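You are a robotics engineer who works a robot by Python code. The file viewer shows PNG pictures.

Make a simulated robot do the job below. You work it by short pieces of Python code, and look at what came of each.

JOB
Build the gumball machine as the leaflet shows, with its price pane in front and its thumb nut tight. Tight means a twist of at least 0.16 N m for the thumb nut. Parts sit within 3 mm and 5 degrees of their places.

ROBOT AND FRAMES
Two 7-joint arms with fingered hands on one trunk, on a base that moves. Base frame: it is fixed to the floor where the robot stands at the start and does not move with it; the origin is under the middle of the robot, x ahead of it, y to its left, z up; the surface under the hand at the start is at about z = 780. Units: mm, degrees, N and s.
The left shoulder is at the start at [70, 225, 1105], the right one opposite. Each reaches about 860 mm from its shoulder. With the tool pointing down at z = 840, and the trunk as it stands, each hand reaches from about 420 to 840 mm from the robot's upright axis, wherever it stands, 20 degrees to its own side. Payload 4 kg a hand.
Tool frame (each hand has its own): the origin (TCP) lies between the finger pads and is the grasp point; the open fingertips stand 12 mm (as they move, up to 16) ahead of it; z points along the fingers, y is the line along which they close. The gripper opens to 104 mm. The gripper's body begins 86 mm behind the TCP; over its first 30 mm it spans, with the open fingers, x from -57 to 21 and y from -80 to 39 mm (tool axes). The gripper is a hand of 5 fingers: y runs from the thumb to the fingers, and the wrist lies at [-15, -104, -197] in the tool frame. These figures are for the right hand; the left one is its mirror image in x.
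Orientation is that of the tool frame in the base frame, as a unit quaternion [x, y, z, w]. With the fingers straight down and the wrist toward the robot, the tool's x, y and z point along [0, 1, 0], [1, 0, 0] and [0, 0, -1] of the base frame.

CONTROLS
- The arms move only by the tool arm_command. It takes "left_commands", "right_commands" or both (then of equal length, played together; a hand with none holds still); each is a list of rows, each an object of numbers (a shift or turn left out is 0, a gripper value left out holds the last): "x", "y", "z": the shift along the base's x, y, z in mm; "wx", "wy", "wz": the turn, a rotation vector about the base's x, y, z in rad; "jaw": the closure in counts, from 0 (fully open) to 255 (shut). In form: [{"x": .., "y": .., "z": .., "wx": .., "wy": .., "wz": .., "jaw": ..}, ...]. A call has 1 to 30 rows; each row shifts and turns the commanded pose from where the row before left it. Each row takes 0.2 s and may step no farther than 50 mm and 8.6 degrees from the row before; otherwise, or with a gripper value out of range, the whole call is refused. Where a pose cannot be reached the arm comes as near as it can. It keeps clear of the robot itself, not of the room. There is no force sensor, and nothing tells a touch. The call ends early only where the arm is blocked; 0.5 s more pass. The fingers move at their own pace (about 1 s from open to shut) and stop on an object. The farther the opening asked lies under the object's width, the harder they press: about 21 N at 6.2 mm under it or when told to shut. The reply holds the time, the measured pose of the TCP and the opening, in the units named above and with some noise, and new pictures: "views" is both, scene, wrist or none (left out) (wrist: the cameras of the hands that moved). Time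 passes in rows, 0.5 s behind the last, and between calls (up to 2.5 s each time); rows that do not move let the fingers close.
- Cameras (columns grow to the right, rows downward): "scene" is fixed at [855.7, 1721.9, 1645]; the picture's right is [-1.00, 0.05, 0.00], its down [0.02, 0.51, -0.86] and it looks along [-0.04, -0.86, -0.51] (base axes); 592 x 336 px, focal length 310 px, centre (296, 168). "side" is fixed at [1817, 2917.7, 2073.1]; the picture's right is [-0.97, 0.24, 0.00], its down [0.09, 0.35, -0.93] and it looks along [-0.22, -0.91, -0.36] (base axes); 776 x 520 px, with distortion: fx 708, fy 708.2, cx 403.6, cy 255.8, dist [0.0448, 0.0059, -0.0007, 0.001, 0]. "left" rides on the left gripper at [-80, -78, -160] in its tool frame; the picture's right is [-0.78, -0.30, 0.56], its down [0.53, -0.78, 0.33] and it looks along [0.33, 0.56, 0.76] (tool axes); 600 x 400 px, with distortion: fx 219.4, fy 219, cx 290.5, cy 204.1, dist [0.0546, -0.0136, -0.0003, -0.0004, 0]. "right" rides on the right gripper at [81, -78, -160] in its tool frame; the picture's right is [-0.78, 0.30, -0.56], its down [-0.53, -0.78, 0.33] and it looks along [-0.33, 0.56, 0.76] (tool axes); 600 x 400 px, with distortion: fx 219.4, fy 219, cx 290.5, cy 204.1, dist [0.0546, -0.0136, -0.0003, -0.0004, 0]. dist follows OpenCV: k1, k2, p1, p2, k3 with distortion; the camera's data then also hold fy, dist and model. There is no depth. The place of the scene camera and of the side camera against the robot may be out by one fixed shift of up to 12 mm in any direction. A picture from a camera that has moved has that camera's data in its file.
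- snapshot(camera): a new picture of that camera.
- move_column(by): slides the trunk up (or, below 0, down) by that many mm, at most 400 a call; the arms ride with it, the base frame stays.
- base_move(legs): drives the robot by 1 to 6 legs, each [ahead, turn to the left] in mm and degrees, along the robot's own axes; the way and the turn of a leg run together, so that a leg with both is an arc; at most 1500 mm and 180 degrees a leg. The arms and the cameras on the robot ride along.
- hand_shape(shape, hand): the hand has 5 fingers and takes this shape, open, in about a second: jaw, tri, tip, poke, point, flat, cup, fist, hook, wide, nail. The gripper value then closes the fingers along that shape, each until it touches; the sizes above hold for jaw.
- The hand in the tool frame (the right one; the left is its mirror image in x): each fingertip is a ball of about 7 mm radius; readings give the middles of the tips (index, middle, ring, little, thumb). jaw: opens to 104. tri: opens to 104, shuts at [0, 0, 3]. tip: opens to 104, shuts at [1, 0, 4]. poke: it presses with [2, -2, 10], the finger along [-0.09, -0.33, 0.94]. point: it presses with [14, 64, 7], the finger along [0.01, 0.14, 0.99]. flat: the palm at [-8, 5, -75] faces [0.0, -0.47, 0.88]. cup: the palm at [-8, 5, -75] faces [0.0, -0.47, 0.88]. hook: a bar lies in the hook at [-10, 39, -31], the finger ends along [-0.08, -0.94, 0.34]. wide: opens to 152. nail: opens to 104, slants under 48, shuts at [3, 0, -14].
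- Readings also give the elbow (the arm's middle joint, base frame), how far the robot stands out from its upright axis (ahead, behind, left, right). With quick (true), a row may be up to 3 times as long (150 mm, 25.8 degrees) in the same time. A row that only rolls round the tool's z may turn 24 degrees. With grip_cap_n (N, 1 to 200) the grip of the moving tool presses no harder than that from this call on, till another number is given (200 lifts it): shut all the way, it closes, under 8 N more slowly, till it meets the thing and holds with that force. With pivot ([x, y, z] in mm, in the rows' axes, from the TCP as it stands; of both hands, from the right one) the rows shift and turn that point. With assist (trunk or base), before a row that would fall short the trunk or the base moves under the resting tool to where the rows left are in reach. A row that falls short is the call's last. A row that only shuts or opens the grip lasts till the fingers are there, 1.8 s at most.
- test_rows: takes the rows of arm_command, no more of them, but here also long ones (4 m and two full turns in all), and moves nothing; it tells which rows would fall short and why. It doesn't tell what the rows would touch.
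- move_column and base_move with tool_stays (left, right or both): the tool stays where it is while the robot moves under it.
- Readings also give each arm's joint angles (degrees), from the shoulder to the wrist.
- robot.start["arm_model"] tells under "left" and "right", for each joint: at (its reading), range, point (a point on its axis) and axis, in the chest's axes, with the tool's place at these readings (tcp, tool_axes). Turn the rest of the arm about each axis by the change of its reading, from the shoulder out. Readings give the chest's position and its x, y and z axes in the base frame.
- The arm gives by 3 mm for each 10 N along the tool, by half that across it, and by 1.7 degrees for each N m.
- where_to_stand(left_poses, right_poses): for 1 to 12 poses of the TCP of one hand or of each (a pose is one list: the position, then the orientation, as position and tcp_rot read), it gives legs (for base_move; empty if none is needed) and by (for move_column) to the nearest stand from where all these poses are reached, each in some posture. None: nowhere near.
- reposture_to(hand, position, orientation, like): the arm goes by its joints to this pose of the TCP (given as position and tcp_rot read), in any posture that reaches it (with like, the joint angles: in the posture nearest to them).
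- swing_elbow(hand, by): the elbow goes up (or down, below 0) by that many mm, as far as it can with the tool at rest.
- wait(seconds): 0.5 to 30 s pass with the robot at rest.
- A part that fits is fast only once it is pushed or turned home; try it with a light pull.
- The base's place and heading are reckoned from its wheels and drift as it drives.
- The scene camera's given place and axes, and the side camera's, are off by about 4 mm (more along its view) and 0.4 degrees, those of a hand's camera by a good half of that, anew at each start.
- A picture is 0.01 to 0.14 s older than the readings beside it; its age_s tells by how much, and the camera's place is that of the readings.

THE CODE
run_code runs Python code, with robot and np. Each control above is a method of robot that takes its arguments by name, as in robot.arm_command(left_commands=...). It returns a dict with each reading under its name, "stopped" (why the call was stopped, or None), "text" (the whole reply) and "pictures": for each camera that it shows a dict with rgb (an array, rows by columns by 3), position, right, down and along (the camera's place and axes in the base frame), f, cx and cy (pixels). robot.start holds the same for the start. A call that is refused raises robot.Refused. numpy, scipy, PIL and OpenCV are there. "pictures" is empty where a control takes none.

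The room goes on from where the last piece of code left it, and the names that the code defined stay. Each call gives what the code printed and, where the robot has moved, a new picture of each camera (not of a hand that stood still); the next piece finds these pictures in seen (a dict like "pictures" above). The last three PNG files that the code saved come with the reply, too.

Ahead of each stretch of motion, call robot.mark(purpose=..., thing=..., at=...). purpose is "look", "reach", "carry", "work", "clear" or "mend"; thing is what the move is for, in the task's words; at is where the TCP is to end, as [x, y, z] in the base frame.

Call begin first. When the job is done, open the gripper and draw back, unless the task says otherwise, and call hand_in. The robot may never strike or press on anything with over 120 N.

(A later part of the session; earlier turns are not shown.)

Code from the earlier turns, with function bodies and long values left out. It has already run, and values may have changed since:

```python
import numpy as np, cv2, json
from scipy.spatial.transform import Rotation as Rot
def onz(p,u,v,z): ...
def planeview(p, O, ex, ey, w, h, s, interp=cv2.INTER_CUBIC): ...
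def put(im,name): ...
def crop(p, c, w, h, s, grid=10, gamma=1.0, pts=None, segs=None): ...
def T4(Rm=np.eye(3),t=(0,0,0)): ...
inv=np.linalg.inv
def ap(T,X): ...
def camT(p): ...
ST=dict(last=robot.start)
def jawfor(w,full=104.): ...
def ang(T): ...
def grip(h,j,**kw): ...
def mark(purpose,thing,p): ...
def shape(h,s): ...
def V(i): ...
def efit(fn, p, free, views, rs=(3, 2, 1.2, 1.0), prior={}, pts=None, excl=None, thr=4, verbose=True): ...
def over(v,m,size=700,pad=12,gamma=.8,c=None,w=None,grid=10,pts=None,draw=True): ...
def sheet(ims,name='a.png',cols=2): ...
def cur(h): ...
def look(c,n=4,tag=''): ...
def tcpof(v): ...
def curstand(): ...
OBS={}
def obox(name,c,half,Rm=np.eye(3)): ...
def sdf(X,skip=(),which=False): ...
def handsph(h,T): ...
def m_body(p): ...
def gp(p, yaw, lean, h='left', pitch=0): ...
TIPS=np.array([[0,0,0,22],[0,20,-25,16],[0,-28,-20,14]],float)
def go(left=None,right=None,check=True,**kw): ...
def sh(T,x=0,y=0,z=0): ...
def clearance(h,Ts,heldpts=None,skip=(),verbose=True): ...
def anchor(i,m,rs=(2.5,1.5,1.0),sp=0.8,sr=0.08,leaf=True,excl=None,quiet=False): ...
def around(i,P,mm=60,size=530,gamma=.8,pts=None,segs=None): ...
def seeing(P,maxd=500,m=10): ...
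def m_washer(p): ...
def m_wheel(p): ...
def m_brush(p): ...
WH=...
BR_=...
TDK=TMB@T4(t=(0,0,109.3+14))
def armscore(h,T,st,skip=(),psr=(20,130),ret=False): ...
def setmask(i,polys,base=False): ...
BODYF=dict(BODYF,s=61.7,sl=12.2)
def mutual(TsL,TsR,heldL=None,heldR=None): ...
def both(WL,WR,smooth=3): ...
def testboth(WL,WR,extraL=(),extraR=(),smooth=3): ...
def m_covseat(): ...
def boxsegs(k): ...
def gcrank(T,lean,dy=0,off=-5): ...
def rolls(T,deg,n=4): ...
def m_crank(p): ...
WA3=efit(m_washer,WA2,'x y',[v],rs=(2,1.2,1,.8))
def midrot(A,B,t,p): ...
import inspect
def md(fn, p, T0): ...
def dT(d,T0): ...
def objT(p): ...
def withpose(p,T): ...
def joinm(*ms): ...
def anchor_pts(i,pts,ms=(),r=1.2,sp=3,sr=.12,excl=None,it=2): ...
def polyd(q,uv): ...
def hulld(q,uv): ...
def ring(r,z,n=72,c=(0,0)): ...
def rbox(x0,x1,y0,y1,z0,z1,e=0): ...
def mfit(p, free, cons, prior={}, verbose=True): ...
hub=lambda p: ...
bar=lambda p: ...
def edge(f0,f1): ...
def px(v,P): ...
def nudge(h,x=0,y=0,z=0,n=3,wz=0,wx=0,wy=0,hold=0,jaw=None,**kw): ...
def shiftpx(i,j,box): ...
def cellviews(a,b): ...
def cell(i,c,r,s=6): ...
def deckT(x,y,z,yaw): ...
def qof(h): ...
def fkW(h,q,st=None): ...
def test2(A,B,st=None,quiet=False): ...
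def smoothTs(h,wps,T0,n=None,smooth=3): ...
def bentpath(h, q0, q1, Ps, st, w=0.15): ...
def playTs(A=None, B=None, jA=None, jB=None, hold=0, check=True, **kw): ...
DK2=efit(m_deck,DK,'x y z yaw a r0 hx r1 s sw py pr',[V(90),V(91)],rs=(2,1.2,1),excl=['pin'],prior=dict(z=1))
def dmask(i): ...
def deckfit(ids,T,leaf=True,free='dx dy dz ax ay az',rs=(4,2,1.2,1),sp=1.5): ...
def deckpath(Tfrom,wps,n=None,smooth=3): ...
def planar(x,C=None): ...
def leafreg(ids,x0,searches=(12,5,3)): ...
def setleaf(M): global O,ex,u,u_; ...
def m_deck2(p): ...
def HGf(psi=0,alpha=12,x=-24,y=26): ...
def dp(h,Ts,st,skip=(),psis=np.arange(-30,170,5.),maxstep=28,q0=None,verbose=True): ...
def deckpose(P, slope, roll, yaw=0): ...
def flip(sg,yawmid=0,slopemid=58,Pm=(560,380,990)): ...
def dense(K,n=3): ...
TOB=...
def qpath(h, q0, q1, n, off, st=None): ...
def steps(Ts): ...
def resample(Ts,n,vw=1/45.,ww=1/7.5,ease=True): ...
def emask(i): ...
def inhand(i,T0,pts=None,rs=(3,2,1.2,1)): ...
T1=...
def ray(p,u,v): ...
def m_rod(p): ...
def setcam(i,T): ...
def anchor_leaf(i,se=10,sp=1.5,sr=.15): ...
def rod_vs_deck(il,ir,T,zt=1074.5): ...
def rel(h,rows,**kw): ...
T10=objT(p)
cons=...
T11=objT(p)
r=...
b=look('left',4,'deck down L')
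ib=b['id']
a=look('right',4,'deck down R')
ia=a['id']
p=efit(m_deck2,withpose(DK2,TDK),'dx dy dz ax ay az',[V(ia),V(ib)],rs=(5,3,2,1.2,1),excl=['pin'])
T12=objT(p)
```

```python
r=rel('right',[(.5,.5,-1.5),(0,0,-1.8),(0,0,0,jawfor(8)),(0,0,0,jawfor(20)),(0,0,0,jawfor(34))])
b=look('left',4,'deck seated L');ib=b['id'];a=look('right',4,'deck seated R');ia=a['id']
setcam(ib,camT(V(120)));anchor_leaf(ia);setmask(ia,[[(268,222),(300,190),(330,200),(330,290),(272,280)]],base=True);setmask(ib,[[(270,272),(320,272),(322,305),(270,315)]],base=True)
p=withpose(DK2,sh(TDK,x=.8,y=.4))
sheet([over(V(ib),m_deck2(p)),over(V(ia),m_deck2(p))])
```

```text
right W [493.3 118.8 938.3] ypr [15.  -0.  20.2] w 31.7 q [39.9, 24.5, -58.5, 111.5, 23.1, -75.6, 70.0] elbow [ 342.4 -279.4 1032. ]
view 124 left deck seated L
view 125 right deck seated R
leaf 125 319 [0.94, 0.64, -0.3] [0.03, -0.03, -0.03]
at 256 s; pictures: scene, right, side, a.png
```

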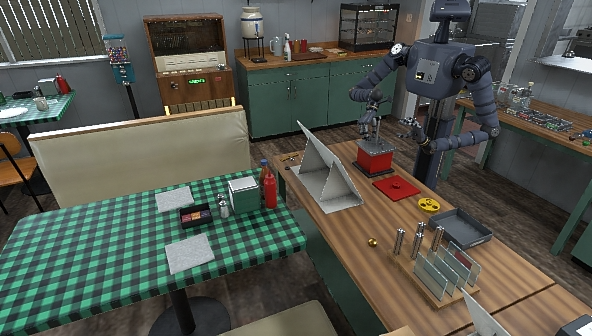

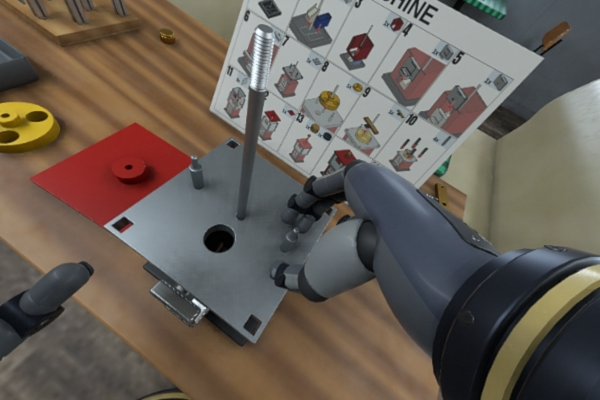

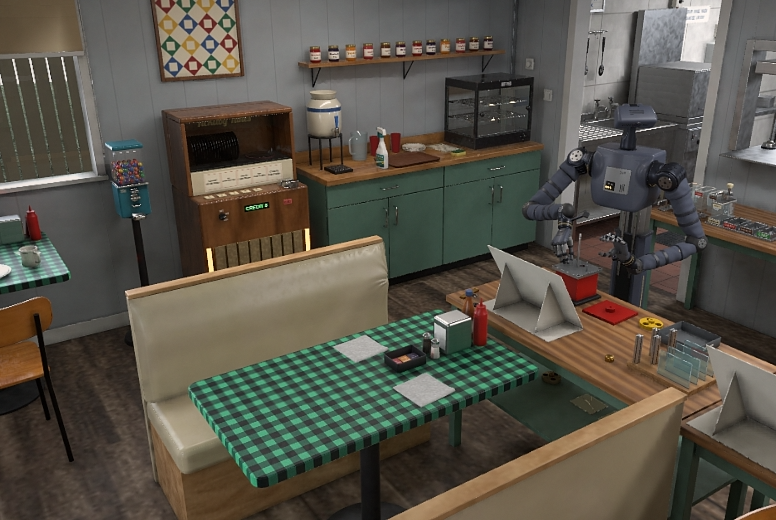

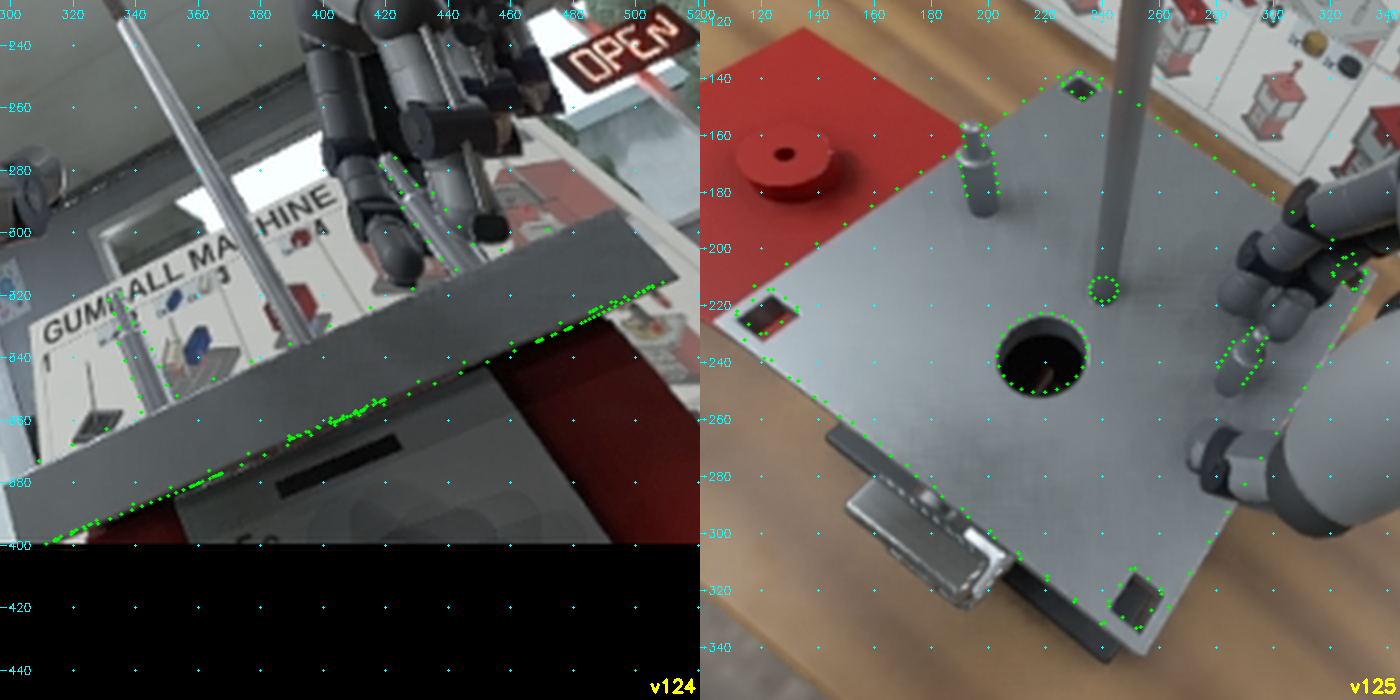

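```python
p=efit(m_deck2,withpose(DK2,TDK),'dx dy dz ax ay az',[V(125),V(124)],rs=(2.5,1.5,1),excl=['pin']);T12=objT(p);print(Rot.from_matrix(T12[:3,:3]).as_euler('ZYX',degrees=True),T12[:3,3])
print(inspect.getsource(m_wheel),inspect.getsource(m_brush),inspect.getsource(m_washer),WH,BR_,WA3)
print('wheel',seeing([457.8,545.1,796],450));print('brush',seeing([858,-106,790],600));print('washer',seeing([913,1,790],650))
sheet([over(V(124),m_deck2(p)),over(V(125),m_wheel(WH)),over(V(96),m_wheel(WH)),over(V(99),m_wheel(WH))])
```

```text
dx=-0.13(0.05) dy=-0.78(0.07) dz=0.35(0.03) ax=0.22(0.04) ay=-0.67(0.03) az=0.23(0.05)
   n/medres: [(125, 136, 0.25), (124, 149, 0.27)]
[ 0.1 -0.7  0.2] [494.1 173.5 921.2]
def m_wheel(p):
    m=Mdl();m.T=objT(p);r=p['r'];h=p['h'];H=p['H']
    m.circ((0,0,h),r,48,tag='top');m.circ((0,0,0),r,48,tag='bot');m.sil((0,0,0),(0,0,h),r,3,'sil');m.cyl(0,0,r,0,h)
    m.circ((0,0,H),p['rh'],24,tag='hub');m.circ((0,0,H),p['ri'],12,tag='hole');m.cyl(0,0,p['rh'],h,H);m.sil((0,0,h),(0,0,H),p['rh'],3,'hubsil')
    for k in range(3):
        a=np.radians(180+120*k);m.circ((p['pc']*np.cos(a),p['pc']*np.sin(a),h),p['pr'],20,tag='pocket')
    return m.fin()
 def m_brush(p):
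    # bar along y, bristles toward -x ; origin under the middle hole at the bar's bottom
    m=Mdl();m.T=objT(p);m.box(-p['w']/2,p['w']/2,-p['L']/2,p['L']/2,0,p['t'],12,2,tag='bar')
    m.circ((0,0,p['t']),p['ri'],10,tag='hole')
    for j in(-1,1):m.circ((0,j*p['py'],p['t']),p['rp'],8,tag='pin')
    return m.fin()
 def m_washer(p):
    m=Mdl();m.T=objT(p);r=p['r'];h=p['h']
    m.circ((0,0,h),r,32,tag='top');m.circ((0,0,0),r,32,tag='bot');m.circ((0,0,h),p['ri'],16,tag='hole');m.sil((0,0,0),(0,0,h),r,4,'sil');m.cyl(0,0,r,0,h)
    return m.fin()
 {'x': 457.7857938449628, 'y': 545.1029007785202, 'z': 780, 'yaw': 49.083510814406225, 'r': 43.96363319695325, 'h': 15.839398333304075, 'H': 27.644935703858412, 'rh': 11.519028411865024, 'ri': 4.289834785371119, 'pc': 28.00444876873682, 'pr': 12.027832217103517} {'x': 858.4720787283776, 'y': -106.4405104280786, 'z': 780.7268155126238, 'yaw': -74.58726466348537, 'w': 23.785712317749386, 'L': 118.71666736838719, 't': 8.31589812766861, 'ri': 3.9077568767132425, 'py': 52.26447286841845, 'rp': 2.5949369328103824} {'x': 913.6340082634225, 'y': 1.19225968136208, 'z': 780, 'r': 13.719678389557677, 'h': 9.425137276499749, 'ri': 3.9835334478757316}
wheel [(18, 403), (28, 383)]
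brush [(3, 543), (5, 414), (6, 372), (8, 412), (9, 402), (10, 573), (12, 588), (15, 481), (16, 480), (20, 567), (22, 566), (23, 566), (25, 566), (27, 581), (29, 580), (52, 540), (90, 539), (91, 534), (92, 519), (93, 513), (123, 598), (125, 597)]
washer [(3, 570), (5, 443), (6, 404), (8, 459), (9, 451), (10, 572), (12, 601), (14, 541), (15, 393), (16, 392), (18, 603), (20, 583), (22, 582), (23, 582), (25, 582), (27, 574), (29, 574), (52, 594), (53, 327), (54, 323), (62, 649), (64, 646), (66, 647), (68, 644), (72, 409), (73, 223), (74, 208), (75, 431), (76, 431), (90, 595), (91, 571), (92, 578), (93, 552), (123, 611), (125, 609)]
at 256 s; pictures: a.png
```

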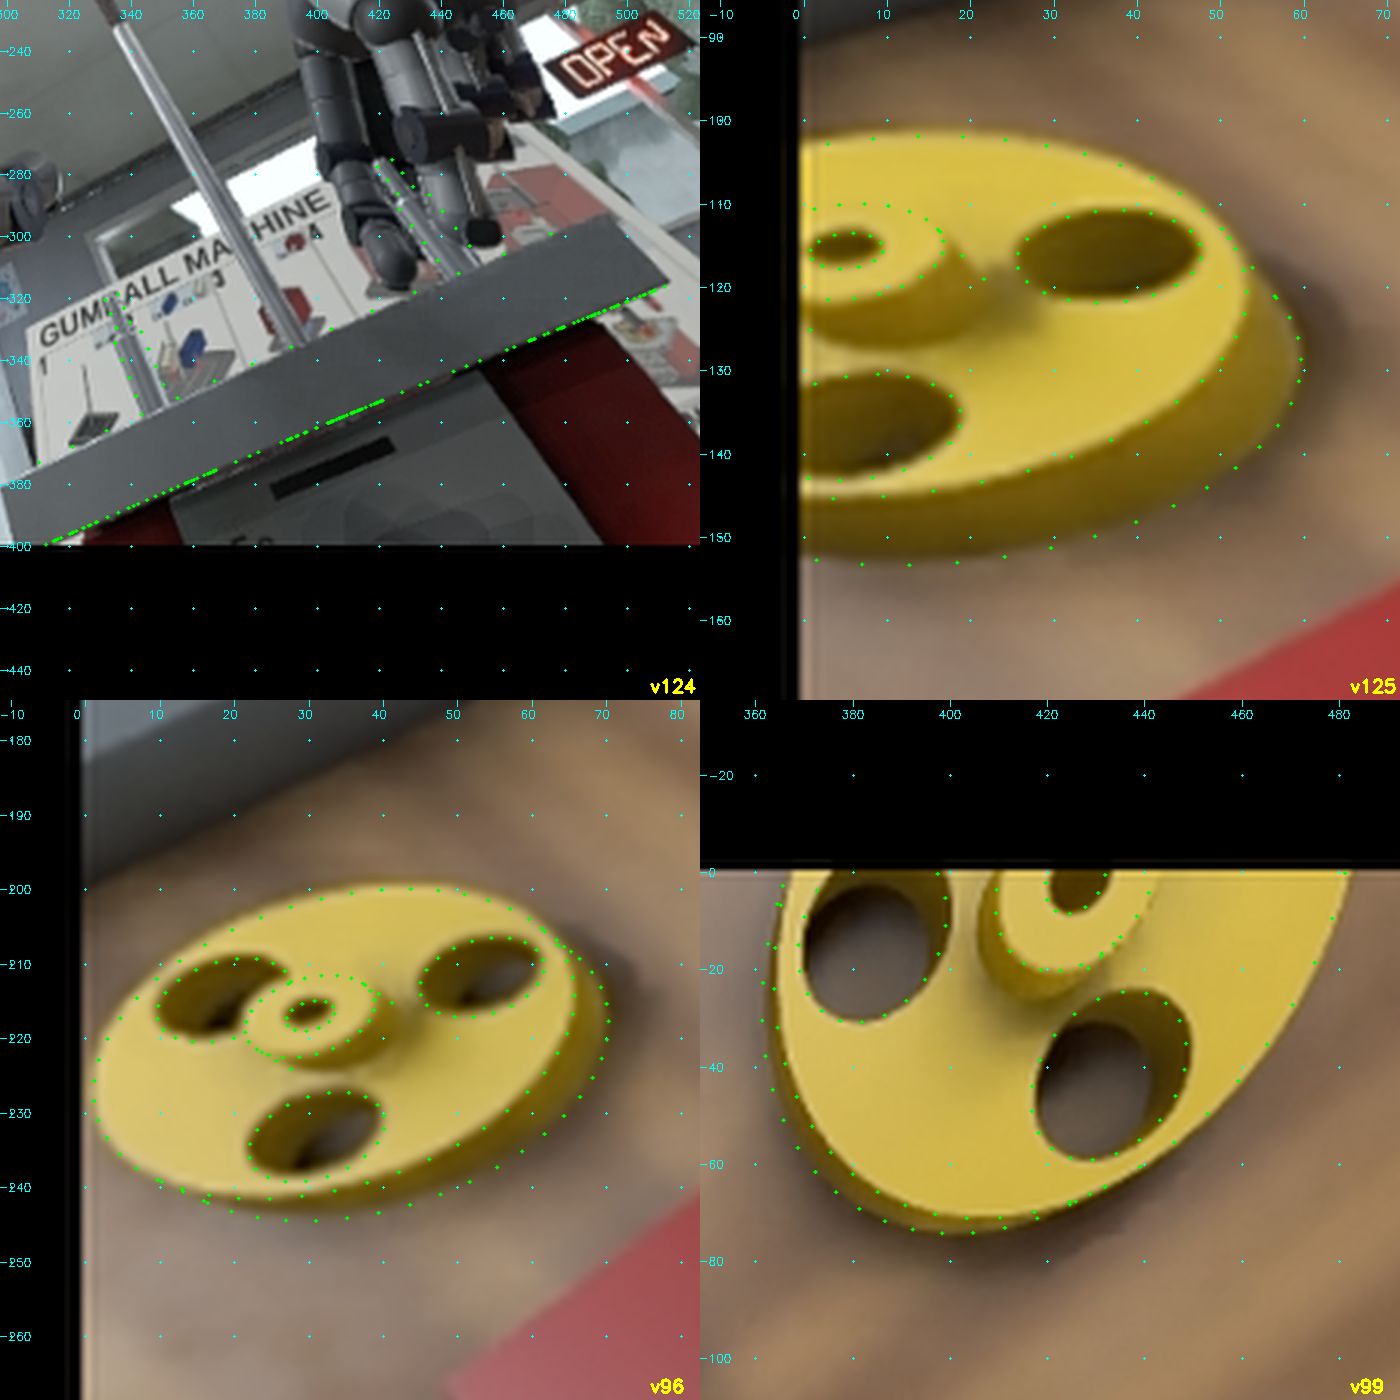

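```python
TDK=deckT(494.5,174.4,920.9,0);DKF=withpose(DK2,TDK)
obox('deck',(494.5,174.4,914),(75,75,7));obox('dpL',(494.5,226.4,942),(5,5,21));obox('dpR',(494.5,122.4,942),(5,5,21));obox('rod',(494.8,174.6,935),(4.3,4.3,140.5))
WH2=efit(m_wheel,WH,'x y yaw r h H rh ri pc pr',[V(i) for i in(96,99,125,118,110)],rs=(1.5,1),prior=dict(h=.7,H=.7))
TW0=objT(WH2);TWS=deckT(494.7,174.5,921,0)
def gwh(T,psi,lean=30): return T@gp([0,0,24],psi,lean,'left')@T4(t=(0,0,-3.5))
print(inv(OBS['tray'][0])[:3,3],OBS['tray'][1])
s=list(curstand())
for psi in(-50,-35,25,35,45,55):
    o=[armscore('left',gwh(T,psi),s,skip=('wheel','rod','deck','dpL','dpR'),ret=True) for T in(TW0,sh(TWS,z=165),TWS)]
    hp,hr=handsph('left',gwh(TWS,psi));ds,ks=sdf(hp,(),True);ds=ds-hr
    print(psi,[(k[0],k[1] and k[1]['q']) for k in o],{k:round(ds[i].min()) for i,k in enumerate(ks) if ds[i].min()<30})
```

```text
x=458.05(0.04) y=545.88(0.09) yaw=49.03(0.15) r=44.05(0.06) h=15.81(0.10) H=27.63(0.14) rh=11.68(0.09) ri=4.08(0.13) pc=27.99(0.07) pr=12.10(0.05)
   n/medres: [(96, 168, 0.24), (99, 95, 0.17), (125, 98, 0.09), (118, 126, 0.12), (110, 168, 0.45)]
[455. 730. 800.] [ 75. 100.  20.]
-50 [(23, [31, 31, 14, 42, 65, -76, -44]), (43, [80, 37, -72, 84, 117, -71, -10]), (52, [63, 35, -74, 78, 110, -62, -23])] {'rod': 12, 'dpL': 10}
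-35 [(37, [20, 28, 20, 59, 60, -69, -27]), (48, [78, 43, -71, 95, 107, -62, 9]), (55, [53, 38, -62, 89, 94, -57, -3])] {'rod': 11, 'dpL': 16}
25 [(53, [4, 39, -11, 90, 5, -52, 94]), (18, [53, 33, -44, 125, 39, -93, 85]), (25, [14, 14, -25, 118, 12, -79, 55])] {'rod': 13, 'dpL': -4}
35 [(53, [6, 38, -16, 90, -2, -60, 107]), (17, [60, 34, -54, 126, 36, -97, 101]), (24, [14, 13, -29, 119, 2, -82, 67])] {'rod': 12, 'dpL': 3}
45 [(46, [7, 27, -8, 90, -12, -68, 106]), (17, [85, 37, -82, 126, 44, -93, 128]), (24, [15, 12, -34, 119, -8, -87, 78])] {'rod': 12, 'dpL': 11}
55 [(40, [10, 21, -6, 87, -20, -75, 111]), (19, [102, 32, -99, 125, 51, -92, 147]), (23, [69, 32, -96, 118, 20, -91, 144])] {'rod': 11, 'dpL': 19}
at 256 s; pictures: none, as the robot has not moved
```

```python
tr=[onz(V(99),0,0,780)] 
sheet([around(118,[455,690,800],150,size=700,pts=[[380,630,820],[530,630,820],[380,630,780],[530,630,780]]),around(110,[455,690,800],150,size=700,pts=[[380,630,820],[530,630,820],[380,630,780],[530,630,780]])])
PSI=-36;GW=gwh(TW0,PSI);print(GW[:3,3],ang(GW))
hp,hr=handsph('left',GW);ds,ks=sdf(hp,(),True);ds=ds-hr;print({k:round(ds[i].min()) for i,k in enumerate(ks) if ds[i].min()<40})
L0=cur('left');R0=cur('right')
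WL=[(midrot(L0,GW,.25,[385,300,985]),35,jawfor(46)),(midrot(L0,GW,.8,[435,480,905]),38,None),(sh(GW,z=42),28,None)]
WR=[(sh(R0,y=-28,z=22),14,None),(midrot(R0,TOB,.5,[515,50,1000]),22,None),(TOB,18,None,5)]
testboth(WL,WR,extraL=[GW,sh(GW,z=60),sh(gwh(TWS,PSI),y=100,z=175),sh(gwh(TWS,PSI),z=165),gwh(TWS,PSI)]);A,B=both(WL,WR);clearance('left',A,TIPS[:,:3]);clearance('right',B,TIPS[:,:3]);print(mutual([gwh(TWS,PSI),sh(gwh(TWS,PSI),z=165)],[TOB,TOB]))
```

```text
[457.7 547.6 807. ] [ 13.  -0. -30.]
{'bench': 35, 'tray': 11, 'wheel': 11}
every row is in reach
left 
hand [67, 68, 71, 76, 87, 99, 112, 127, 145, 142, 132, 119, 105, 88, 68, 49, 42]
held [74, 74, 74, 76, 83, 92, 105, 122, 143, 140, 129, 115, 96, 78, 61, 48, 44]
hand [27, 29, 34, 42, 49, 58, 67, 79, 91, 103, 114, 124, 133, 142, 152, 159, 161]
held [-1, 0, 5, 12, 19, 26, 35, 46, 58, 70, 81, 91, 101, 110, 120, 127, 130]
[121, 113]
at 256 s; pictures: scene, side, a.png
```

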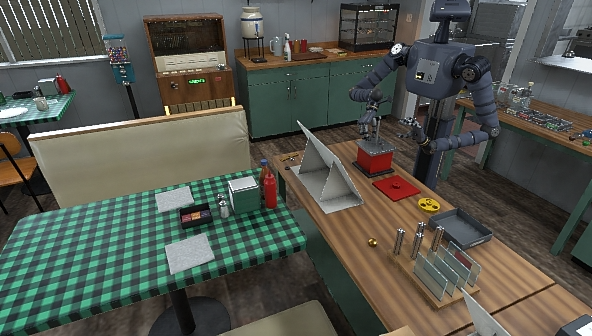

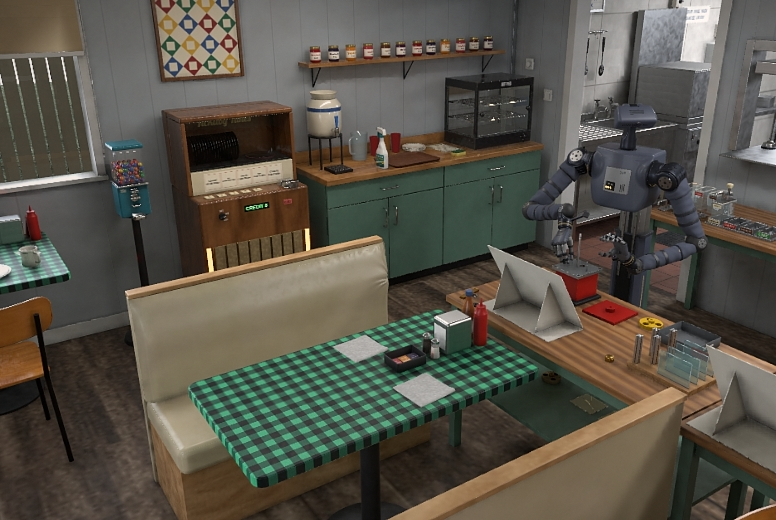

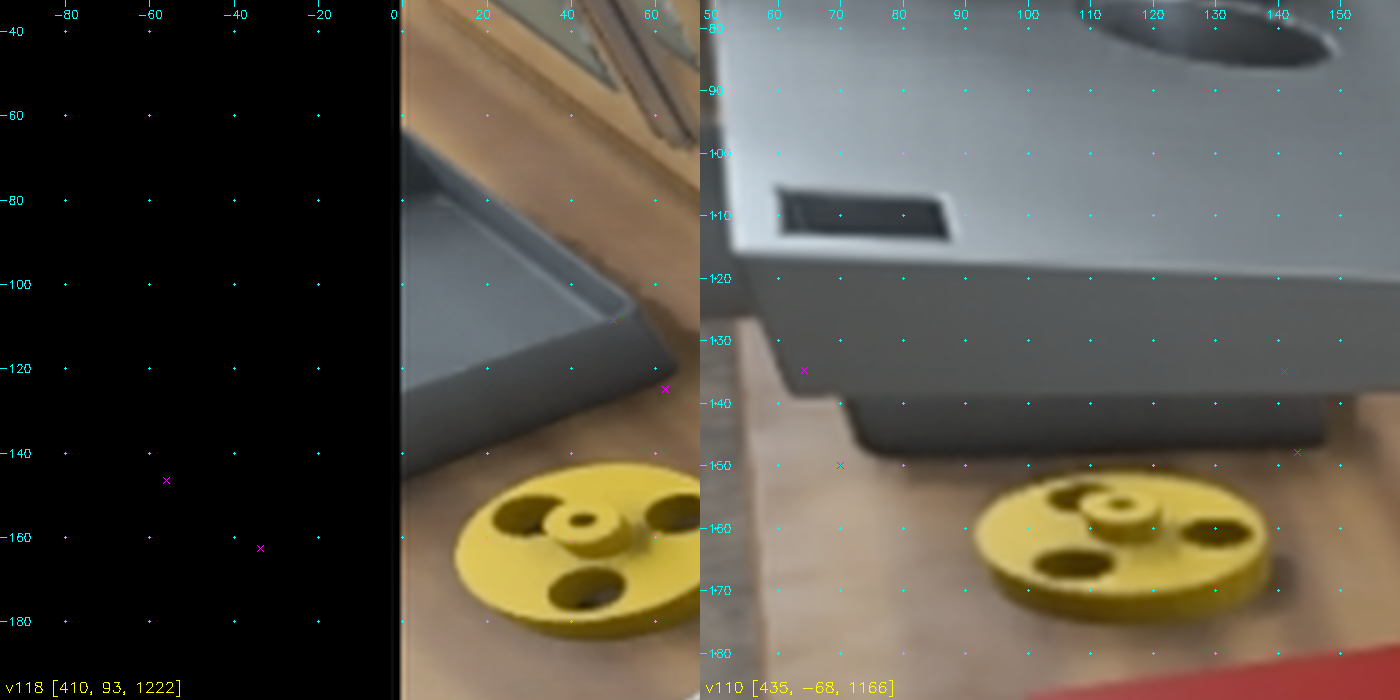

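```python
mark('reach','yellow wheel',GW)
shape('left','tip')
go(left=WL,right=WR)
print(ST['last']['left_fingertips'])
b=look('left',4,'wheel pre L');ib=b['id'];a=look('right',4,'observer R');ia=a['id']
anchor_leaf(ib)
sheet([over(V(ib),m_wheel(WH2),pad=20),over(V(ia),joinm(m_deck2(DKF),m_body(BODYF)))])
```

```text
left tip 92.7 [[0.0, 57.1, 1.6], [9.3, -3.9, -44.8], [25.3, -7.5, -53.1], [37.3, -7.1, -57.2], [0.4, -59.0, 2.4]]
left W [460.5 547.  848.3] ypr [ 13.   -0.  -30.2] w 45.4 q [79.2, 62.5, -127.5, 64.5, 7.0, 26.4, 120.2] elbow [ 119.3  552.5 1221.5]
   err [ 2.9 -0.6 -0.7] [-0.2  0.  -0.1] rows 16
right W [ 541.2   10.  1026. ] ypr [48.5 21.7 23.3] w 32.1 q [41.5, 54.0, -50.3, 113.8, 67.2, -36.5, 24.1] elbow [ 310.4 -422.9 1117.2]
   err [ 0.8 -1.8 -0.1] [-0.1  0.  -0.5] rows 16
[[-0.3, 29.9, 4.2], [9.1, -4.5, -46.3], [24.4, -6.9, -54.8], [35.7, -7.8, -60.6], [0.0, -30.6, 3.1]]
view 126 left wheel pre L
view 127 right observer R
leaf 126 143 [-0.4, 0.46, -0.26] [-0.04, 0.02, -0.09]
at 262 s; pictures: scene, right, left, side, a.png
```

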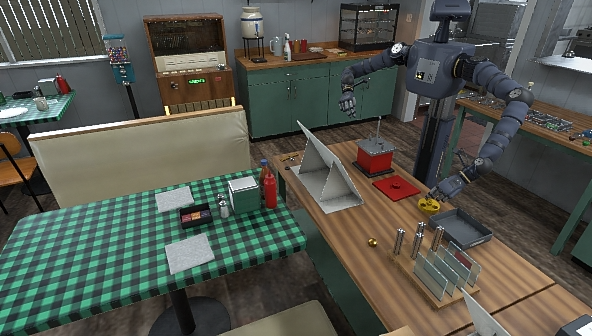

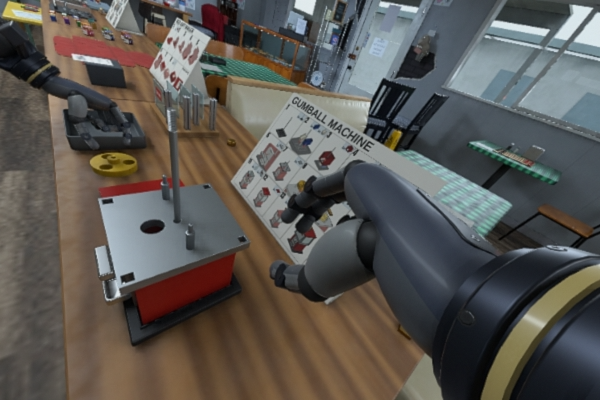

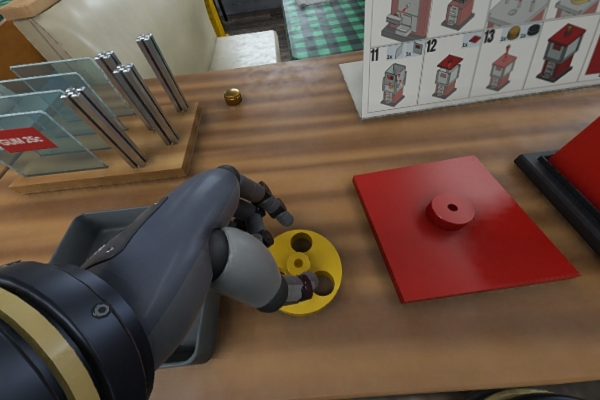

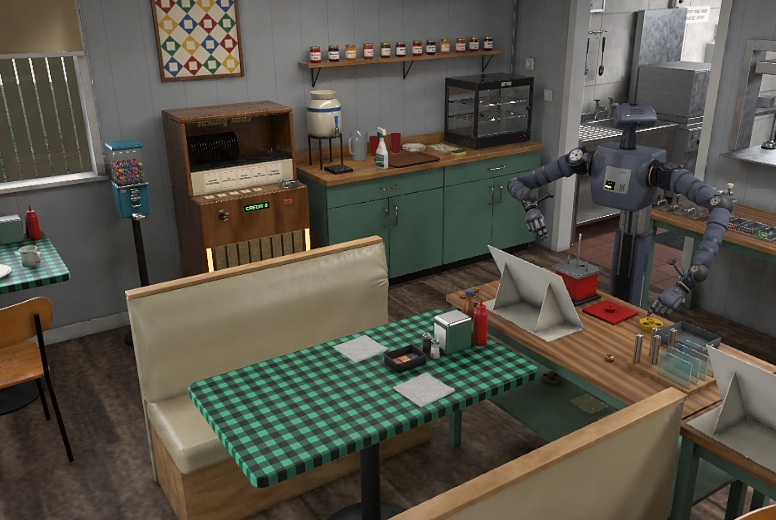

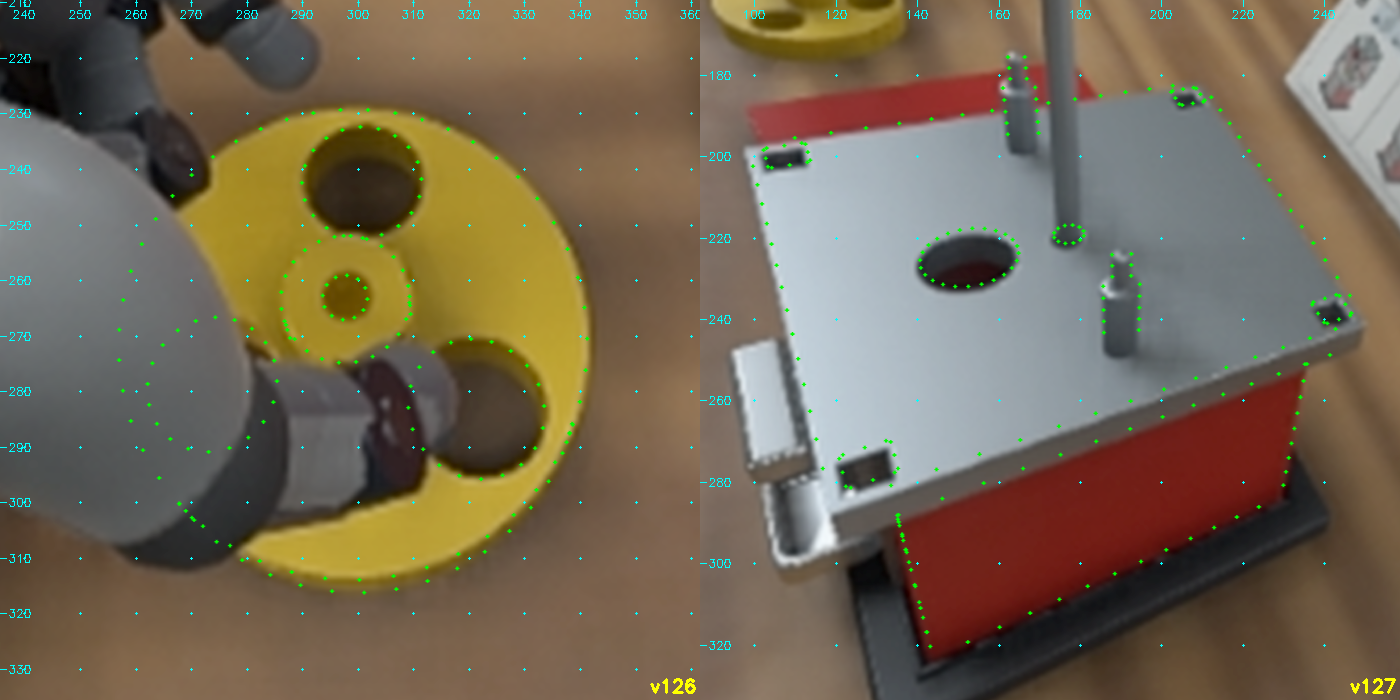

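```python
WH3=efit(m_wheel,WH2,'x y yaw ri rh',[V(126)],rs=(1.5,1))
GW=sh(gwh(objT(WH3),PSI),z=.3)
tg=GW@inv(tcpof(V(126)))@cur('left')
go(left=[(tg,13,jawfor(38))],smooth=2)
grip('left',255,grip_cap_n=8)
b=look('left',4,'wheel gripped L');ib=b['id'];anchor_leaf(ib)
def wmask(i): setmask(i,[[(235,190),(275,205),(298,222),(296,238),(270,250),(240,250)],[(262,262),(290,256),(312,258),(312,280),(270,300)]],base=True)
wmask(ib);pw=efit(m_wheel,withpose(WH3,objT(WH3)),'dx dy dz ax ay az',[V(ib)],rs=(3,2,1.2,1),prior=dict(dz=.7,ax=1,ay=1))
sheet([over(V(ib),m_wheel(pw),pad=20),over(V(ib),m_wheel(pw),pad=20,draw=False)])
```

```text
x=458.25(0.05) y=545.46(0.05) yaw=49.08(0.20) ri=4.48(0.09) rh=11.80(0.11)
   n/medres: [(126, 106, 0.08)]
left W [456.8 547.1 809.2] ypr [ 13.1  -0.2 -30.2] w 38.1 q [69.6, 59.0, -121.5, 57.5, 11.7, 28.4, 114.4] elbow [ 131.2  541.5 1188.8]
   err [-1.5  0.3  1.6] [-0.3  0.1  0. ] rows 5
left W [456.5 547.1 809.6] ypr [ 13.1  -0.2 -30.2] w 21.8 q [69.8, 59.1, -121.7, 57.6, 11.6, 28.4, 114.6] elbow [ 131.2  541.5 1188.8]
   tips [[0.0, 17.6, 5.0], [9.1, -4.5, -46.3], [24.4, -6.9, -54.8], [35.7, -7.8, -60.6], [-0.8, -20.9, 2.7]]
view 128 left wheel gripped L
leaf 128 66 [0.39, 0.35, 0.25] [0.01, -0.03, -0.05]
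dx=0.16(0.15) dy=0.06(0.13) dz=0.17(0.33) ax=0.28(0.35) ay=0.09(0.27) az=0.14(0.24)
   n/medres: [(128, 101, 0.14)]
at 264 s; pictures: scene, left, side, a.png
```

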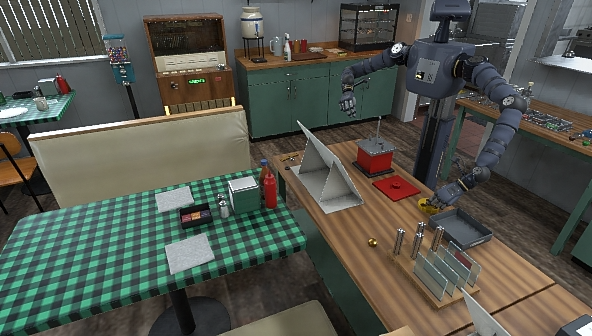

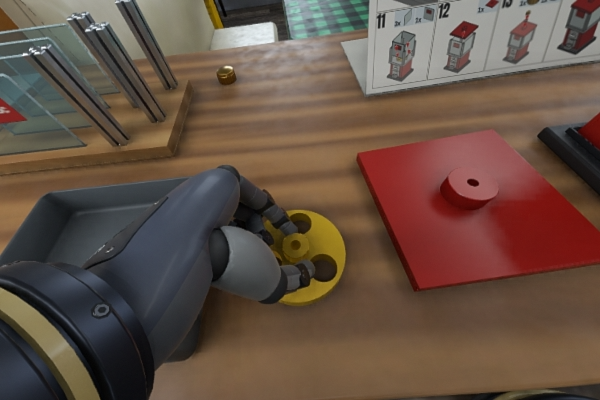

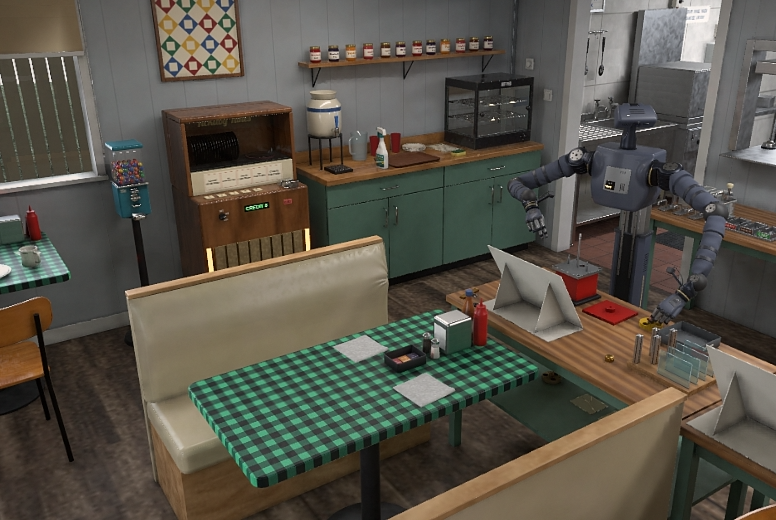

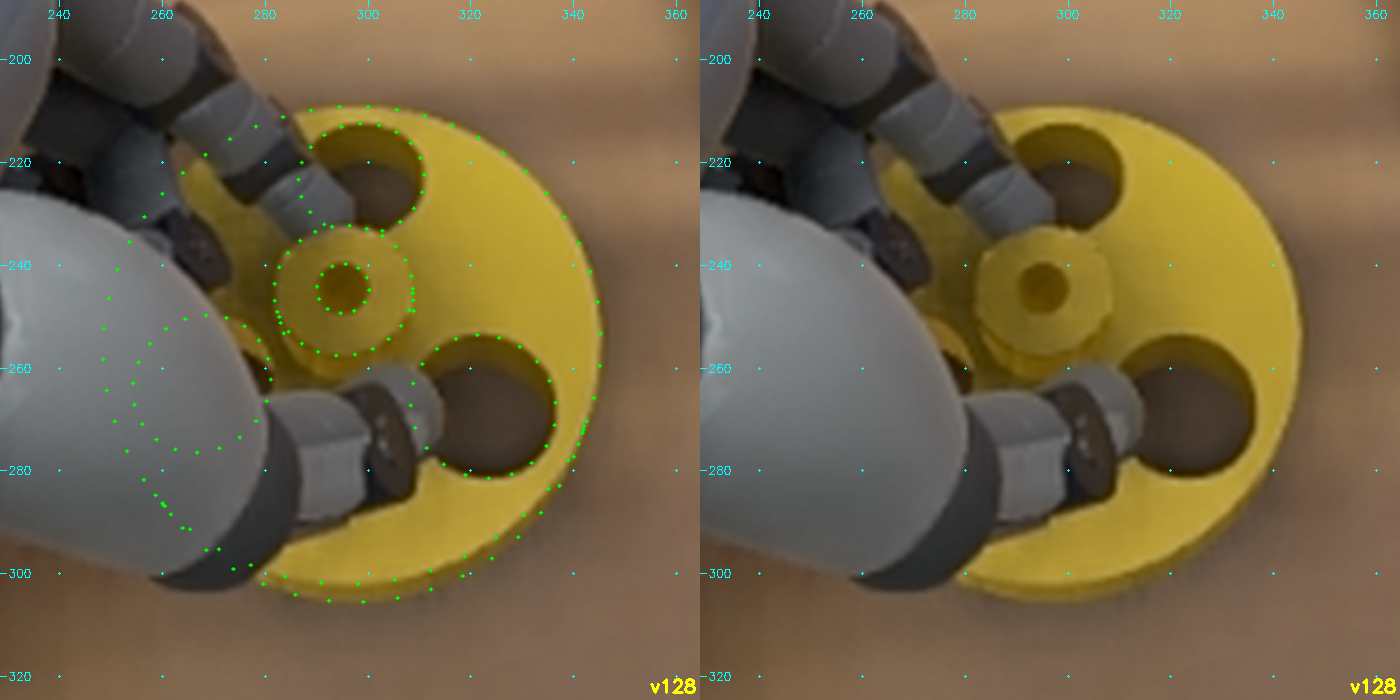

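```python
b=look('left',4,'wheel gripped L2');ib=b['id'];anchor_leaf(ib);wmask(ib)
anchor(ib,m_wheel(WH3),rs=(2,1.2,1),sp=1.5,sr=.05,leaf=False)
Tt=tcpof(V(ib));print(Tt[:3,3],'tips in wheel frame',ap(inv(objT(WH3))@Tt,np.array(ST['last']['left_fingertips'])[[0,4]]))
tipW=ap(Tt,np.array(ST['last']['left_fingertips'])[[0,4]])
sheet([crop(V(128),(298,250),60,60,11,pts=tipW),crop(V(ib),(298,250),60,60,11,pts=tipW)])
```

```text
view 129 left wheel gripped L2
leaf 129 67 [0.38, 0.34, 0.25] [0.01, -0.03, -0.05]
anchor 129 n [101] 0 shift W [-0.22, 0.06, -0.03] rot [0.0, 0.01, 0.0] med 0.13
[456.7 547.6 809.9] tips in wheel frame [[ 13.3  -9.9  25.5]
 [-17.5  13.2  28. ]]
at 264 s; pictures: a.png
```

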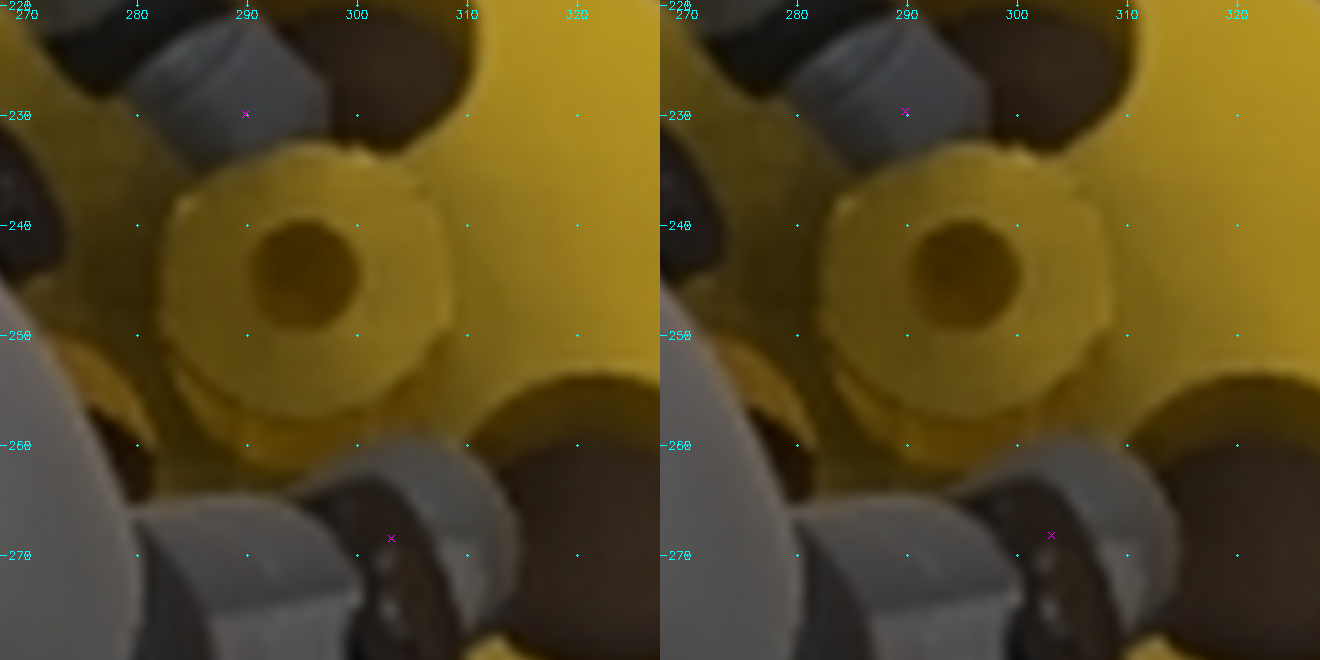

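```python
d=objT(WH3)[:3,:3]@np.array([1.6,-1.2,0])
r=rel('left',[(d[0]/2,d[1]/2,-1.6,255),(d[0]/2,d[1]/2,-1.6),(0,0,0),(0,0,0)],grip_cap_n=10);print(r['left_fingertips'])
b=look('left',4,'wheel gripped L3');ib=b['id'];anchor_leaf(ib);wmask(ib)
pw=efit(m_wheel,withpose(WH3,objT(WH3)),'dx dy dz ax ay az',[V(ib)],rs=(3,2,1.2,1),prior=dict(dz=.7,ax=1,ay=1))
Tt=tcpof(V(ib));tipW=ap(Tt,np.array(ST['last']['left_fingertips'])[[0,4]]);print(ap(inv(objT(pw)),tipW))
sheet([over(V(ib),m_wheel(pw),pad=20),crop(V(ib),(298,250),60,60,11,pts=tipW)])
```

```text
left W [458.2 547.2 807.9] ypr [ 13.1  -0.2 -30.3] w 20.0 q [69.3, 58.5, -121.5, 56.5, 11.8, 28.9, 114.6] elbow [ 131.1  539.1 1188.9]
[[-0.2, 15.0, 2.9], [7.9, -2.8, -55.0], [25.3, -7.2, -61.9], [35.7, -7.0, -68.2], [-1.6, -17.5, 3.0]]
view 130 left wheel gripped L3
leaf 130 66 [0.47, 0.72, 0.4] [0.02, -0.03, -0.08]
dx=0.30(0.14) dy=0.08(0.13) dz=-0.10(0.31) ax=0.56(0.36) ay=-0.13(0.25) az=0.16(0.26)
   n/medres: [(130, 97, 0.11)]
[[ 13.3  -8.6  25.9]
 [-13.6   9.5  26.8]]
at 265 s; pictures: scene, side, a.png
```

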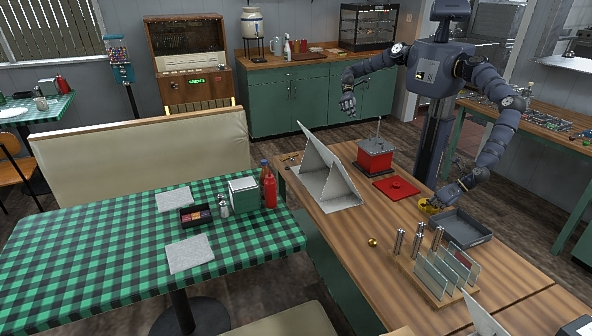

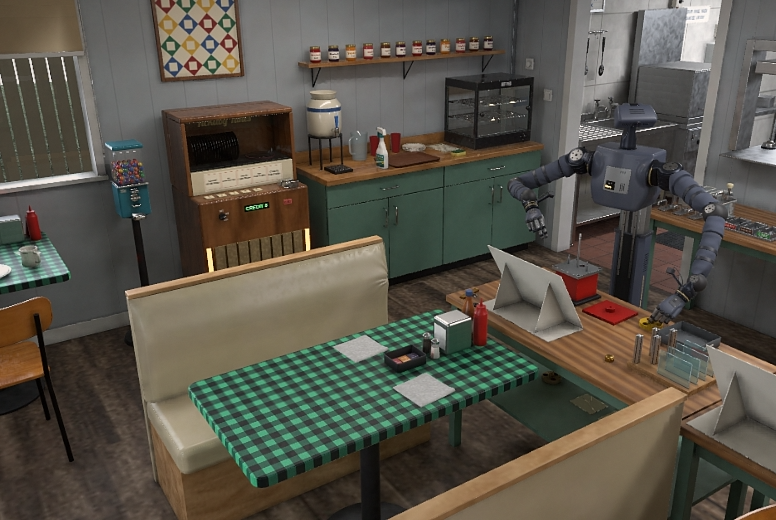

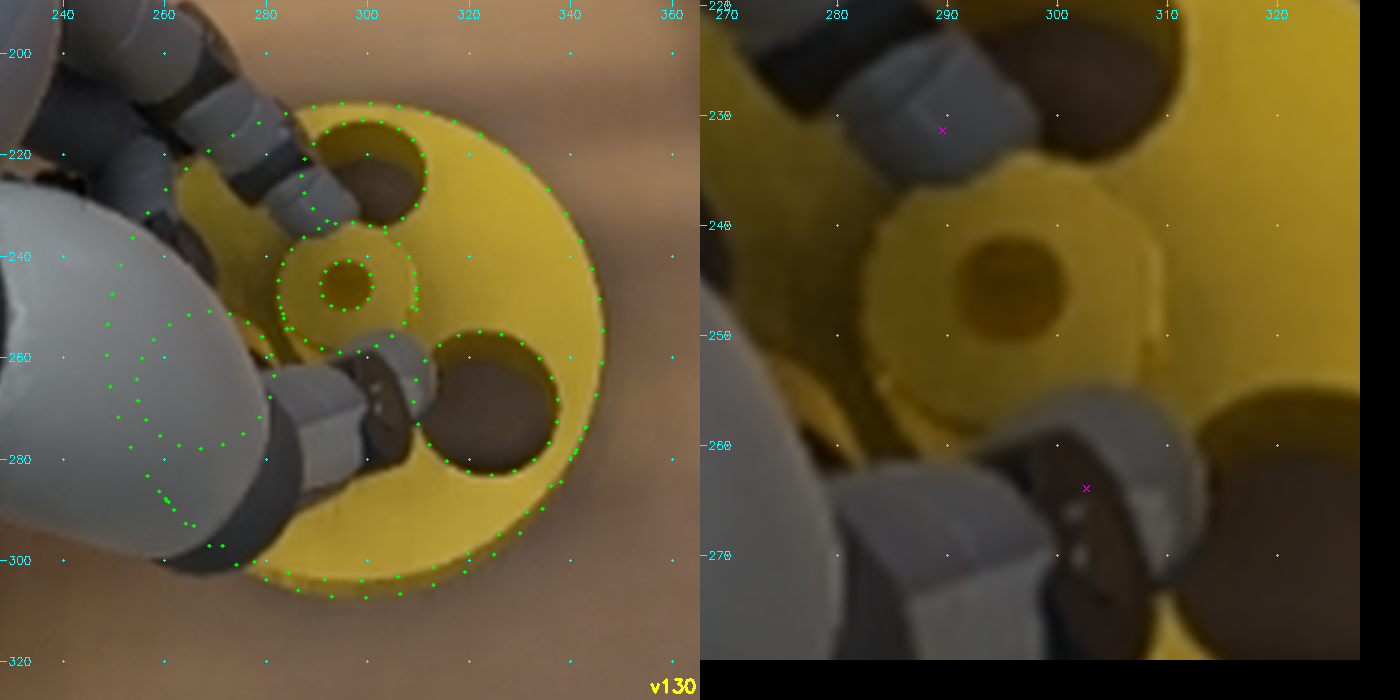

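```python
r=rel('left',[(0,0,0,jawfor(30)),(0,0,-1.5),(0,0,-1.5),(0,0,0)])
grip('left',255,grip_cap_n=10)
b=look('left',4,'wheel gripped L4');ib=b['id'];anchor_leaf(ib);wmask(ib)
pw=efit(m_wheel,withpose(WH3,objT(WH3)),'dx dy dz ax ay az',[V(ib)],rs=(3,2,1.2,1),prior=dict(dz=.7,ax=1,ay=1))
Tt=tcpof(V(ib));tipW=ap(Tt,np.array(ST['last']['left_fingertips'])[[0,4]]);print(ap(inv(objT(pw)),tipW))
sheet([over(V(ib),m_wheel(pw),pad=20),crop(V(ib),(298,250),60,60,11,pts=tipW)])
```

```text
left W [460.  547.3 807.3] ypr [ 12.9   0.  -30.5] w 29.4 q [68.8, 58.1, -121.1, 55.7, 12.1, 29.5, 114.4] elbow [ 134.1  540.4 1186.4]
left W [460.1 547.6 807.6] ypr [ 13.   -0.  -30.5] w 16.4 q [68.9, 58.0, -121.2, 55.6, 12.1, 29.5, 114.6] elbow [ 134.1  540.4 1186.4]
   tips [[-0.5, 14.5, 4.7], [7.7, -3.5, -46.8], [25.9, -7.2, -56.3], [36.5, -10.0, -62.8], [-3.3, -20.8, 1.9]]
view 131 left wheel gripped L4
leaf 131 66 [0.21, 0.75, 0.26] [0.0, -0.06, -0.01]
dx=0.70(0.14) dy=0.02(0.12) dz=-0.27(0.33) ax=0.58(0.36) ay=-0.26(0.25) az=0.10(0.23)
   n/medres: [(131, 96, 0.12)]
[[ 13.5  -9.8  24.2]
 [-15.6  10.3  28.3]]
at 268 s; pictures: scene, left, side, a.png
```

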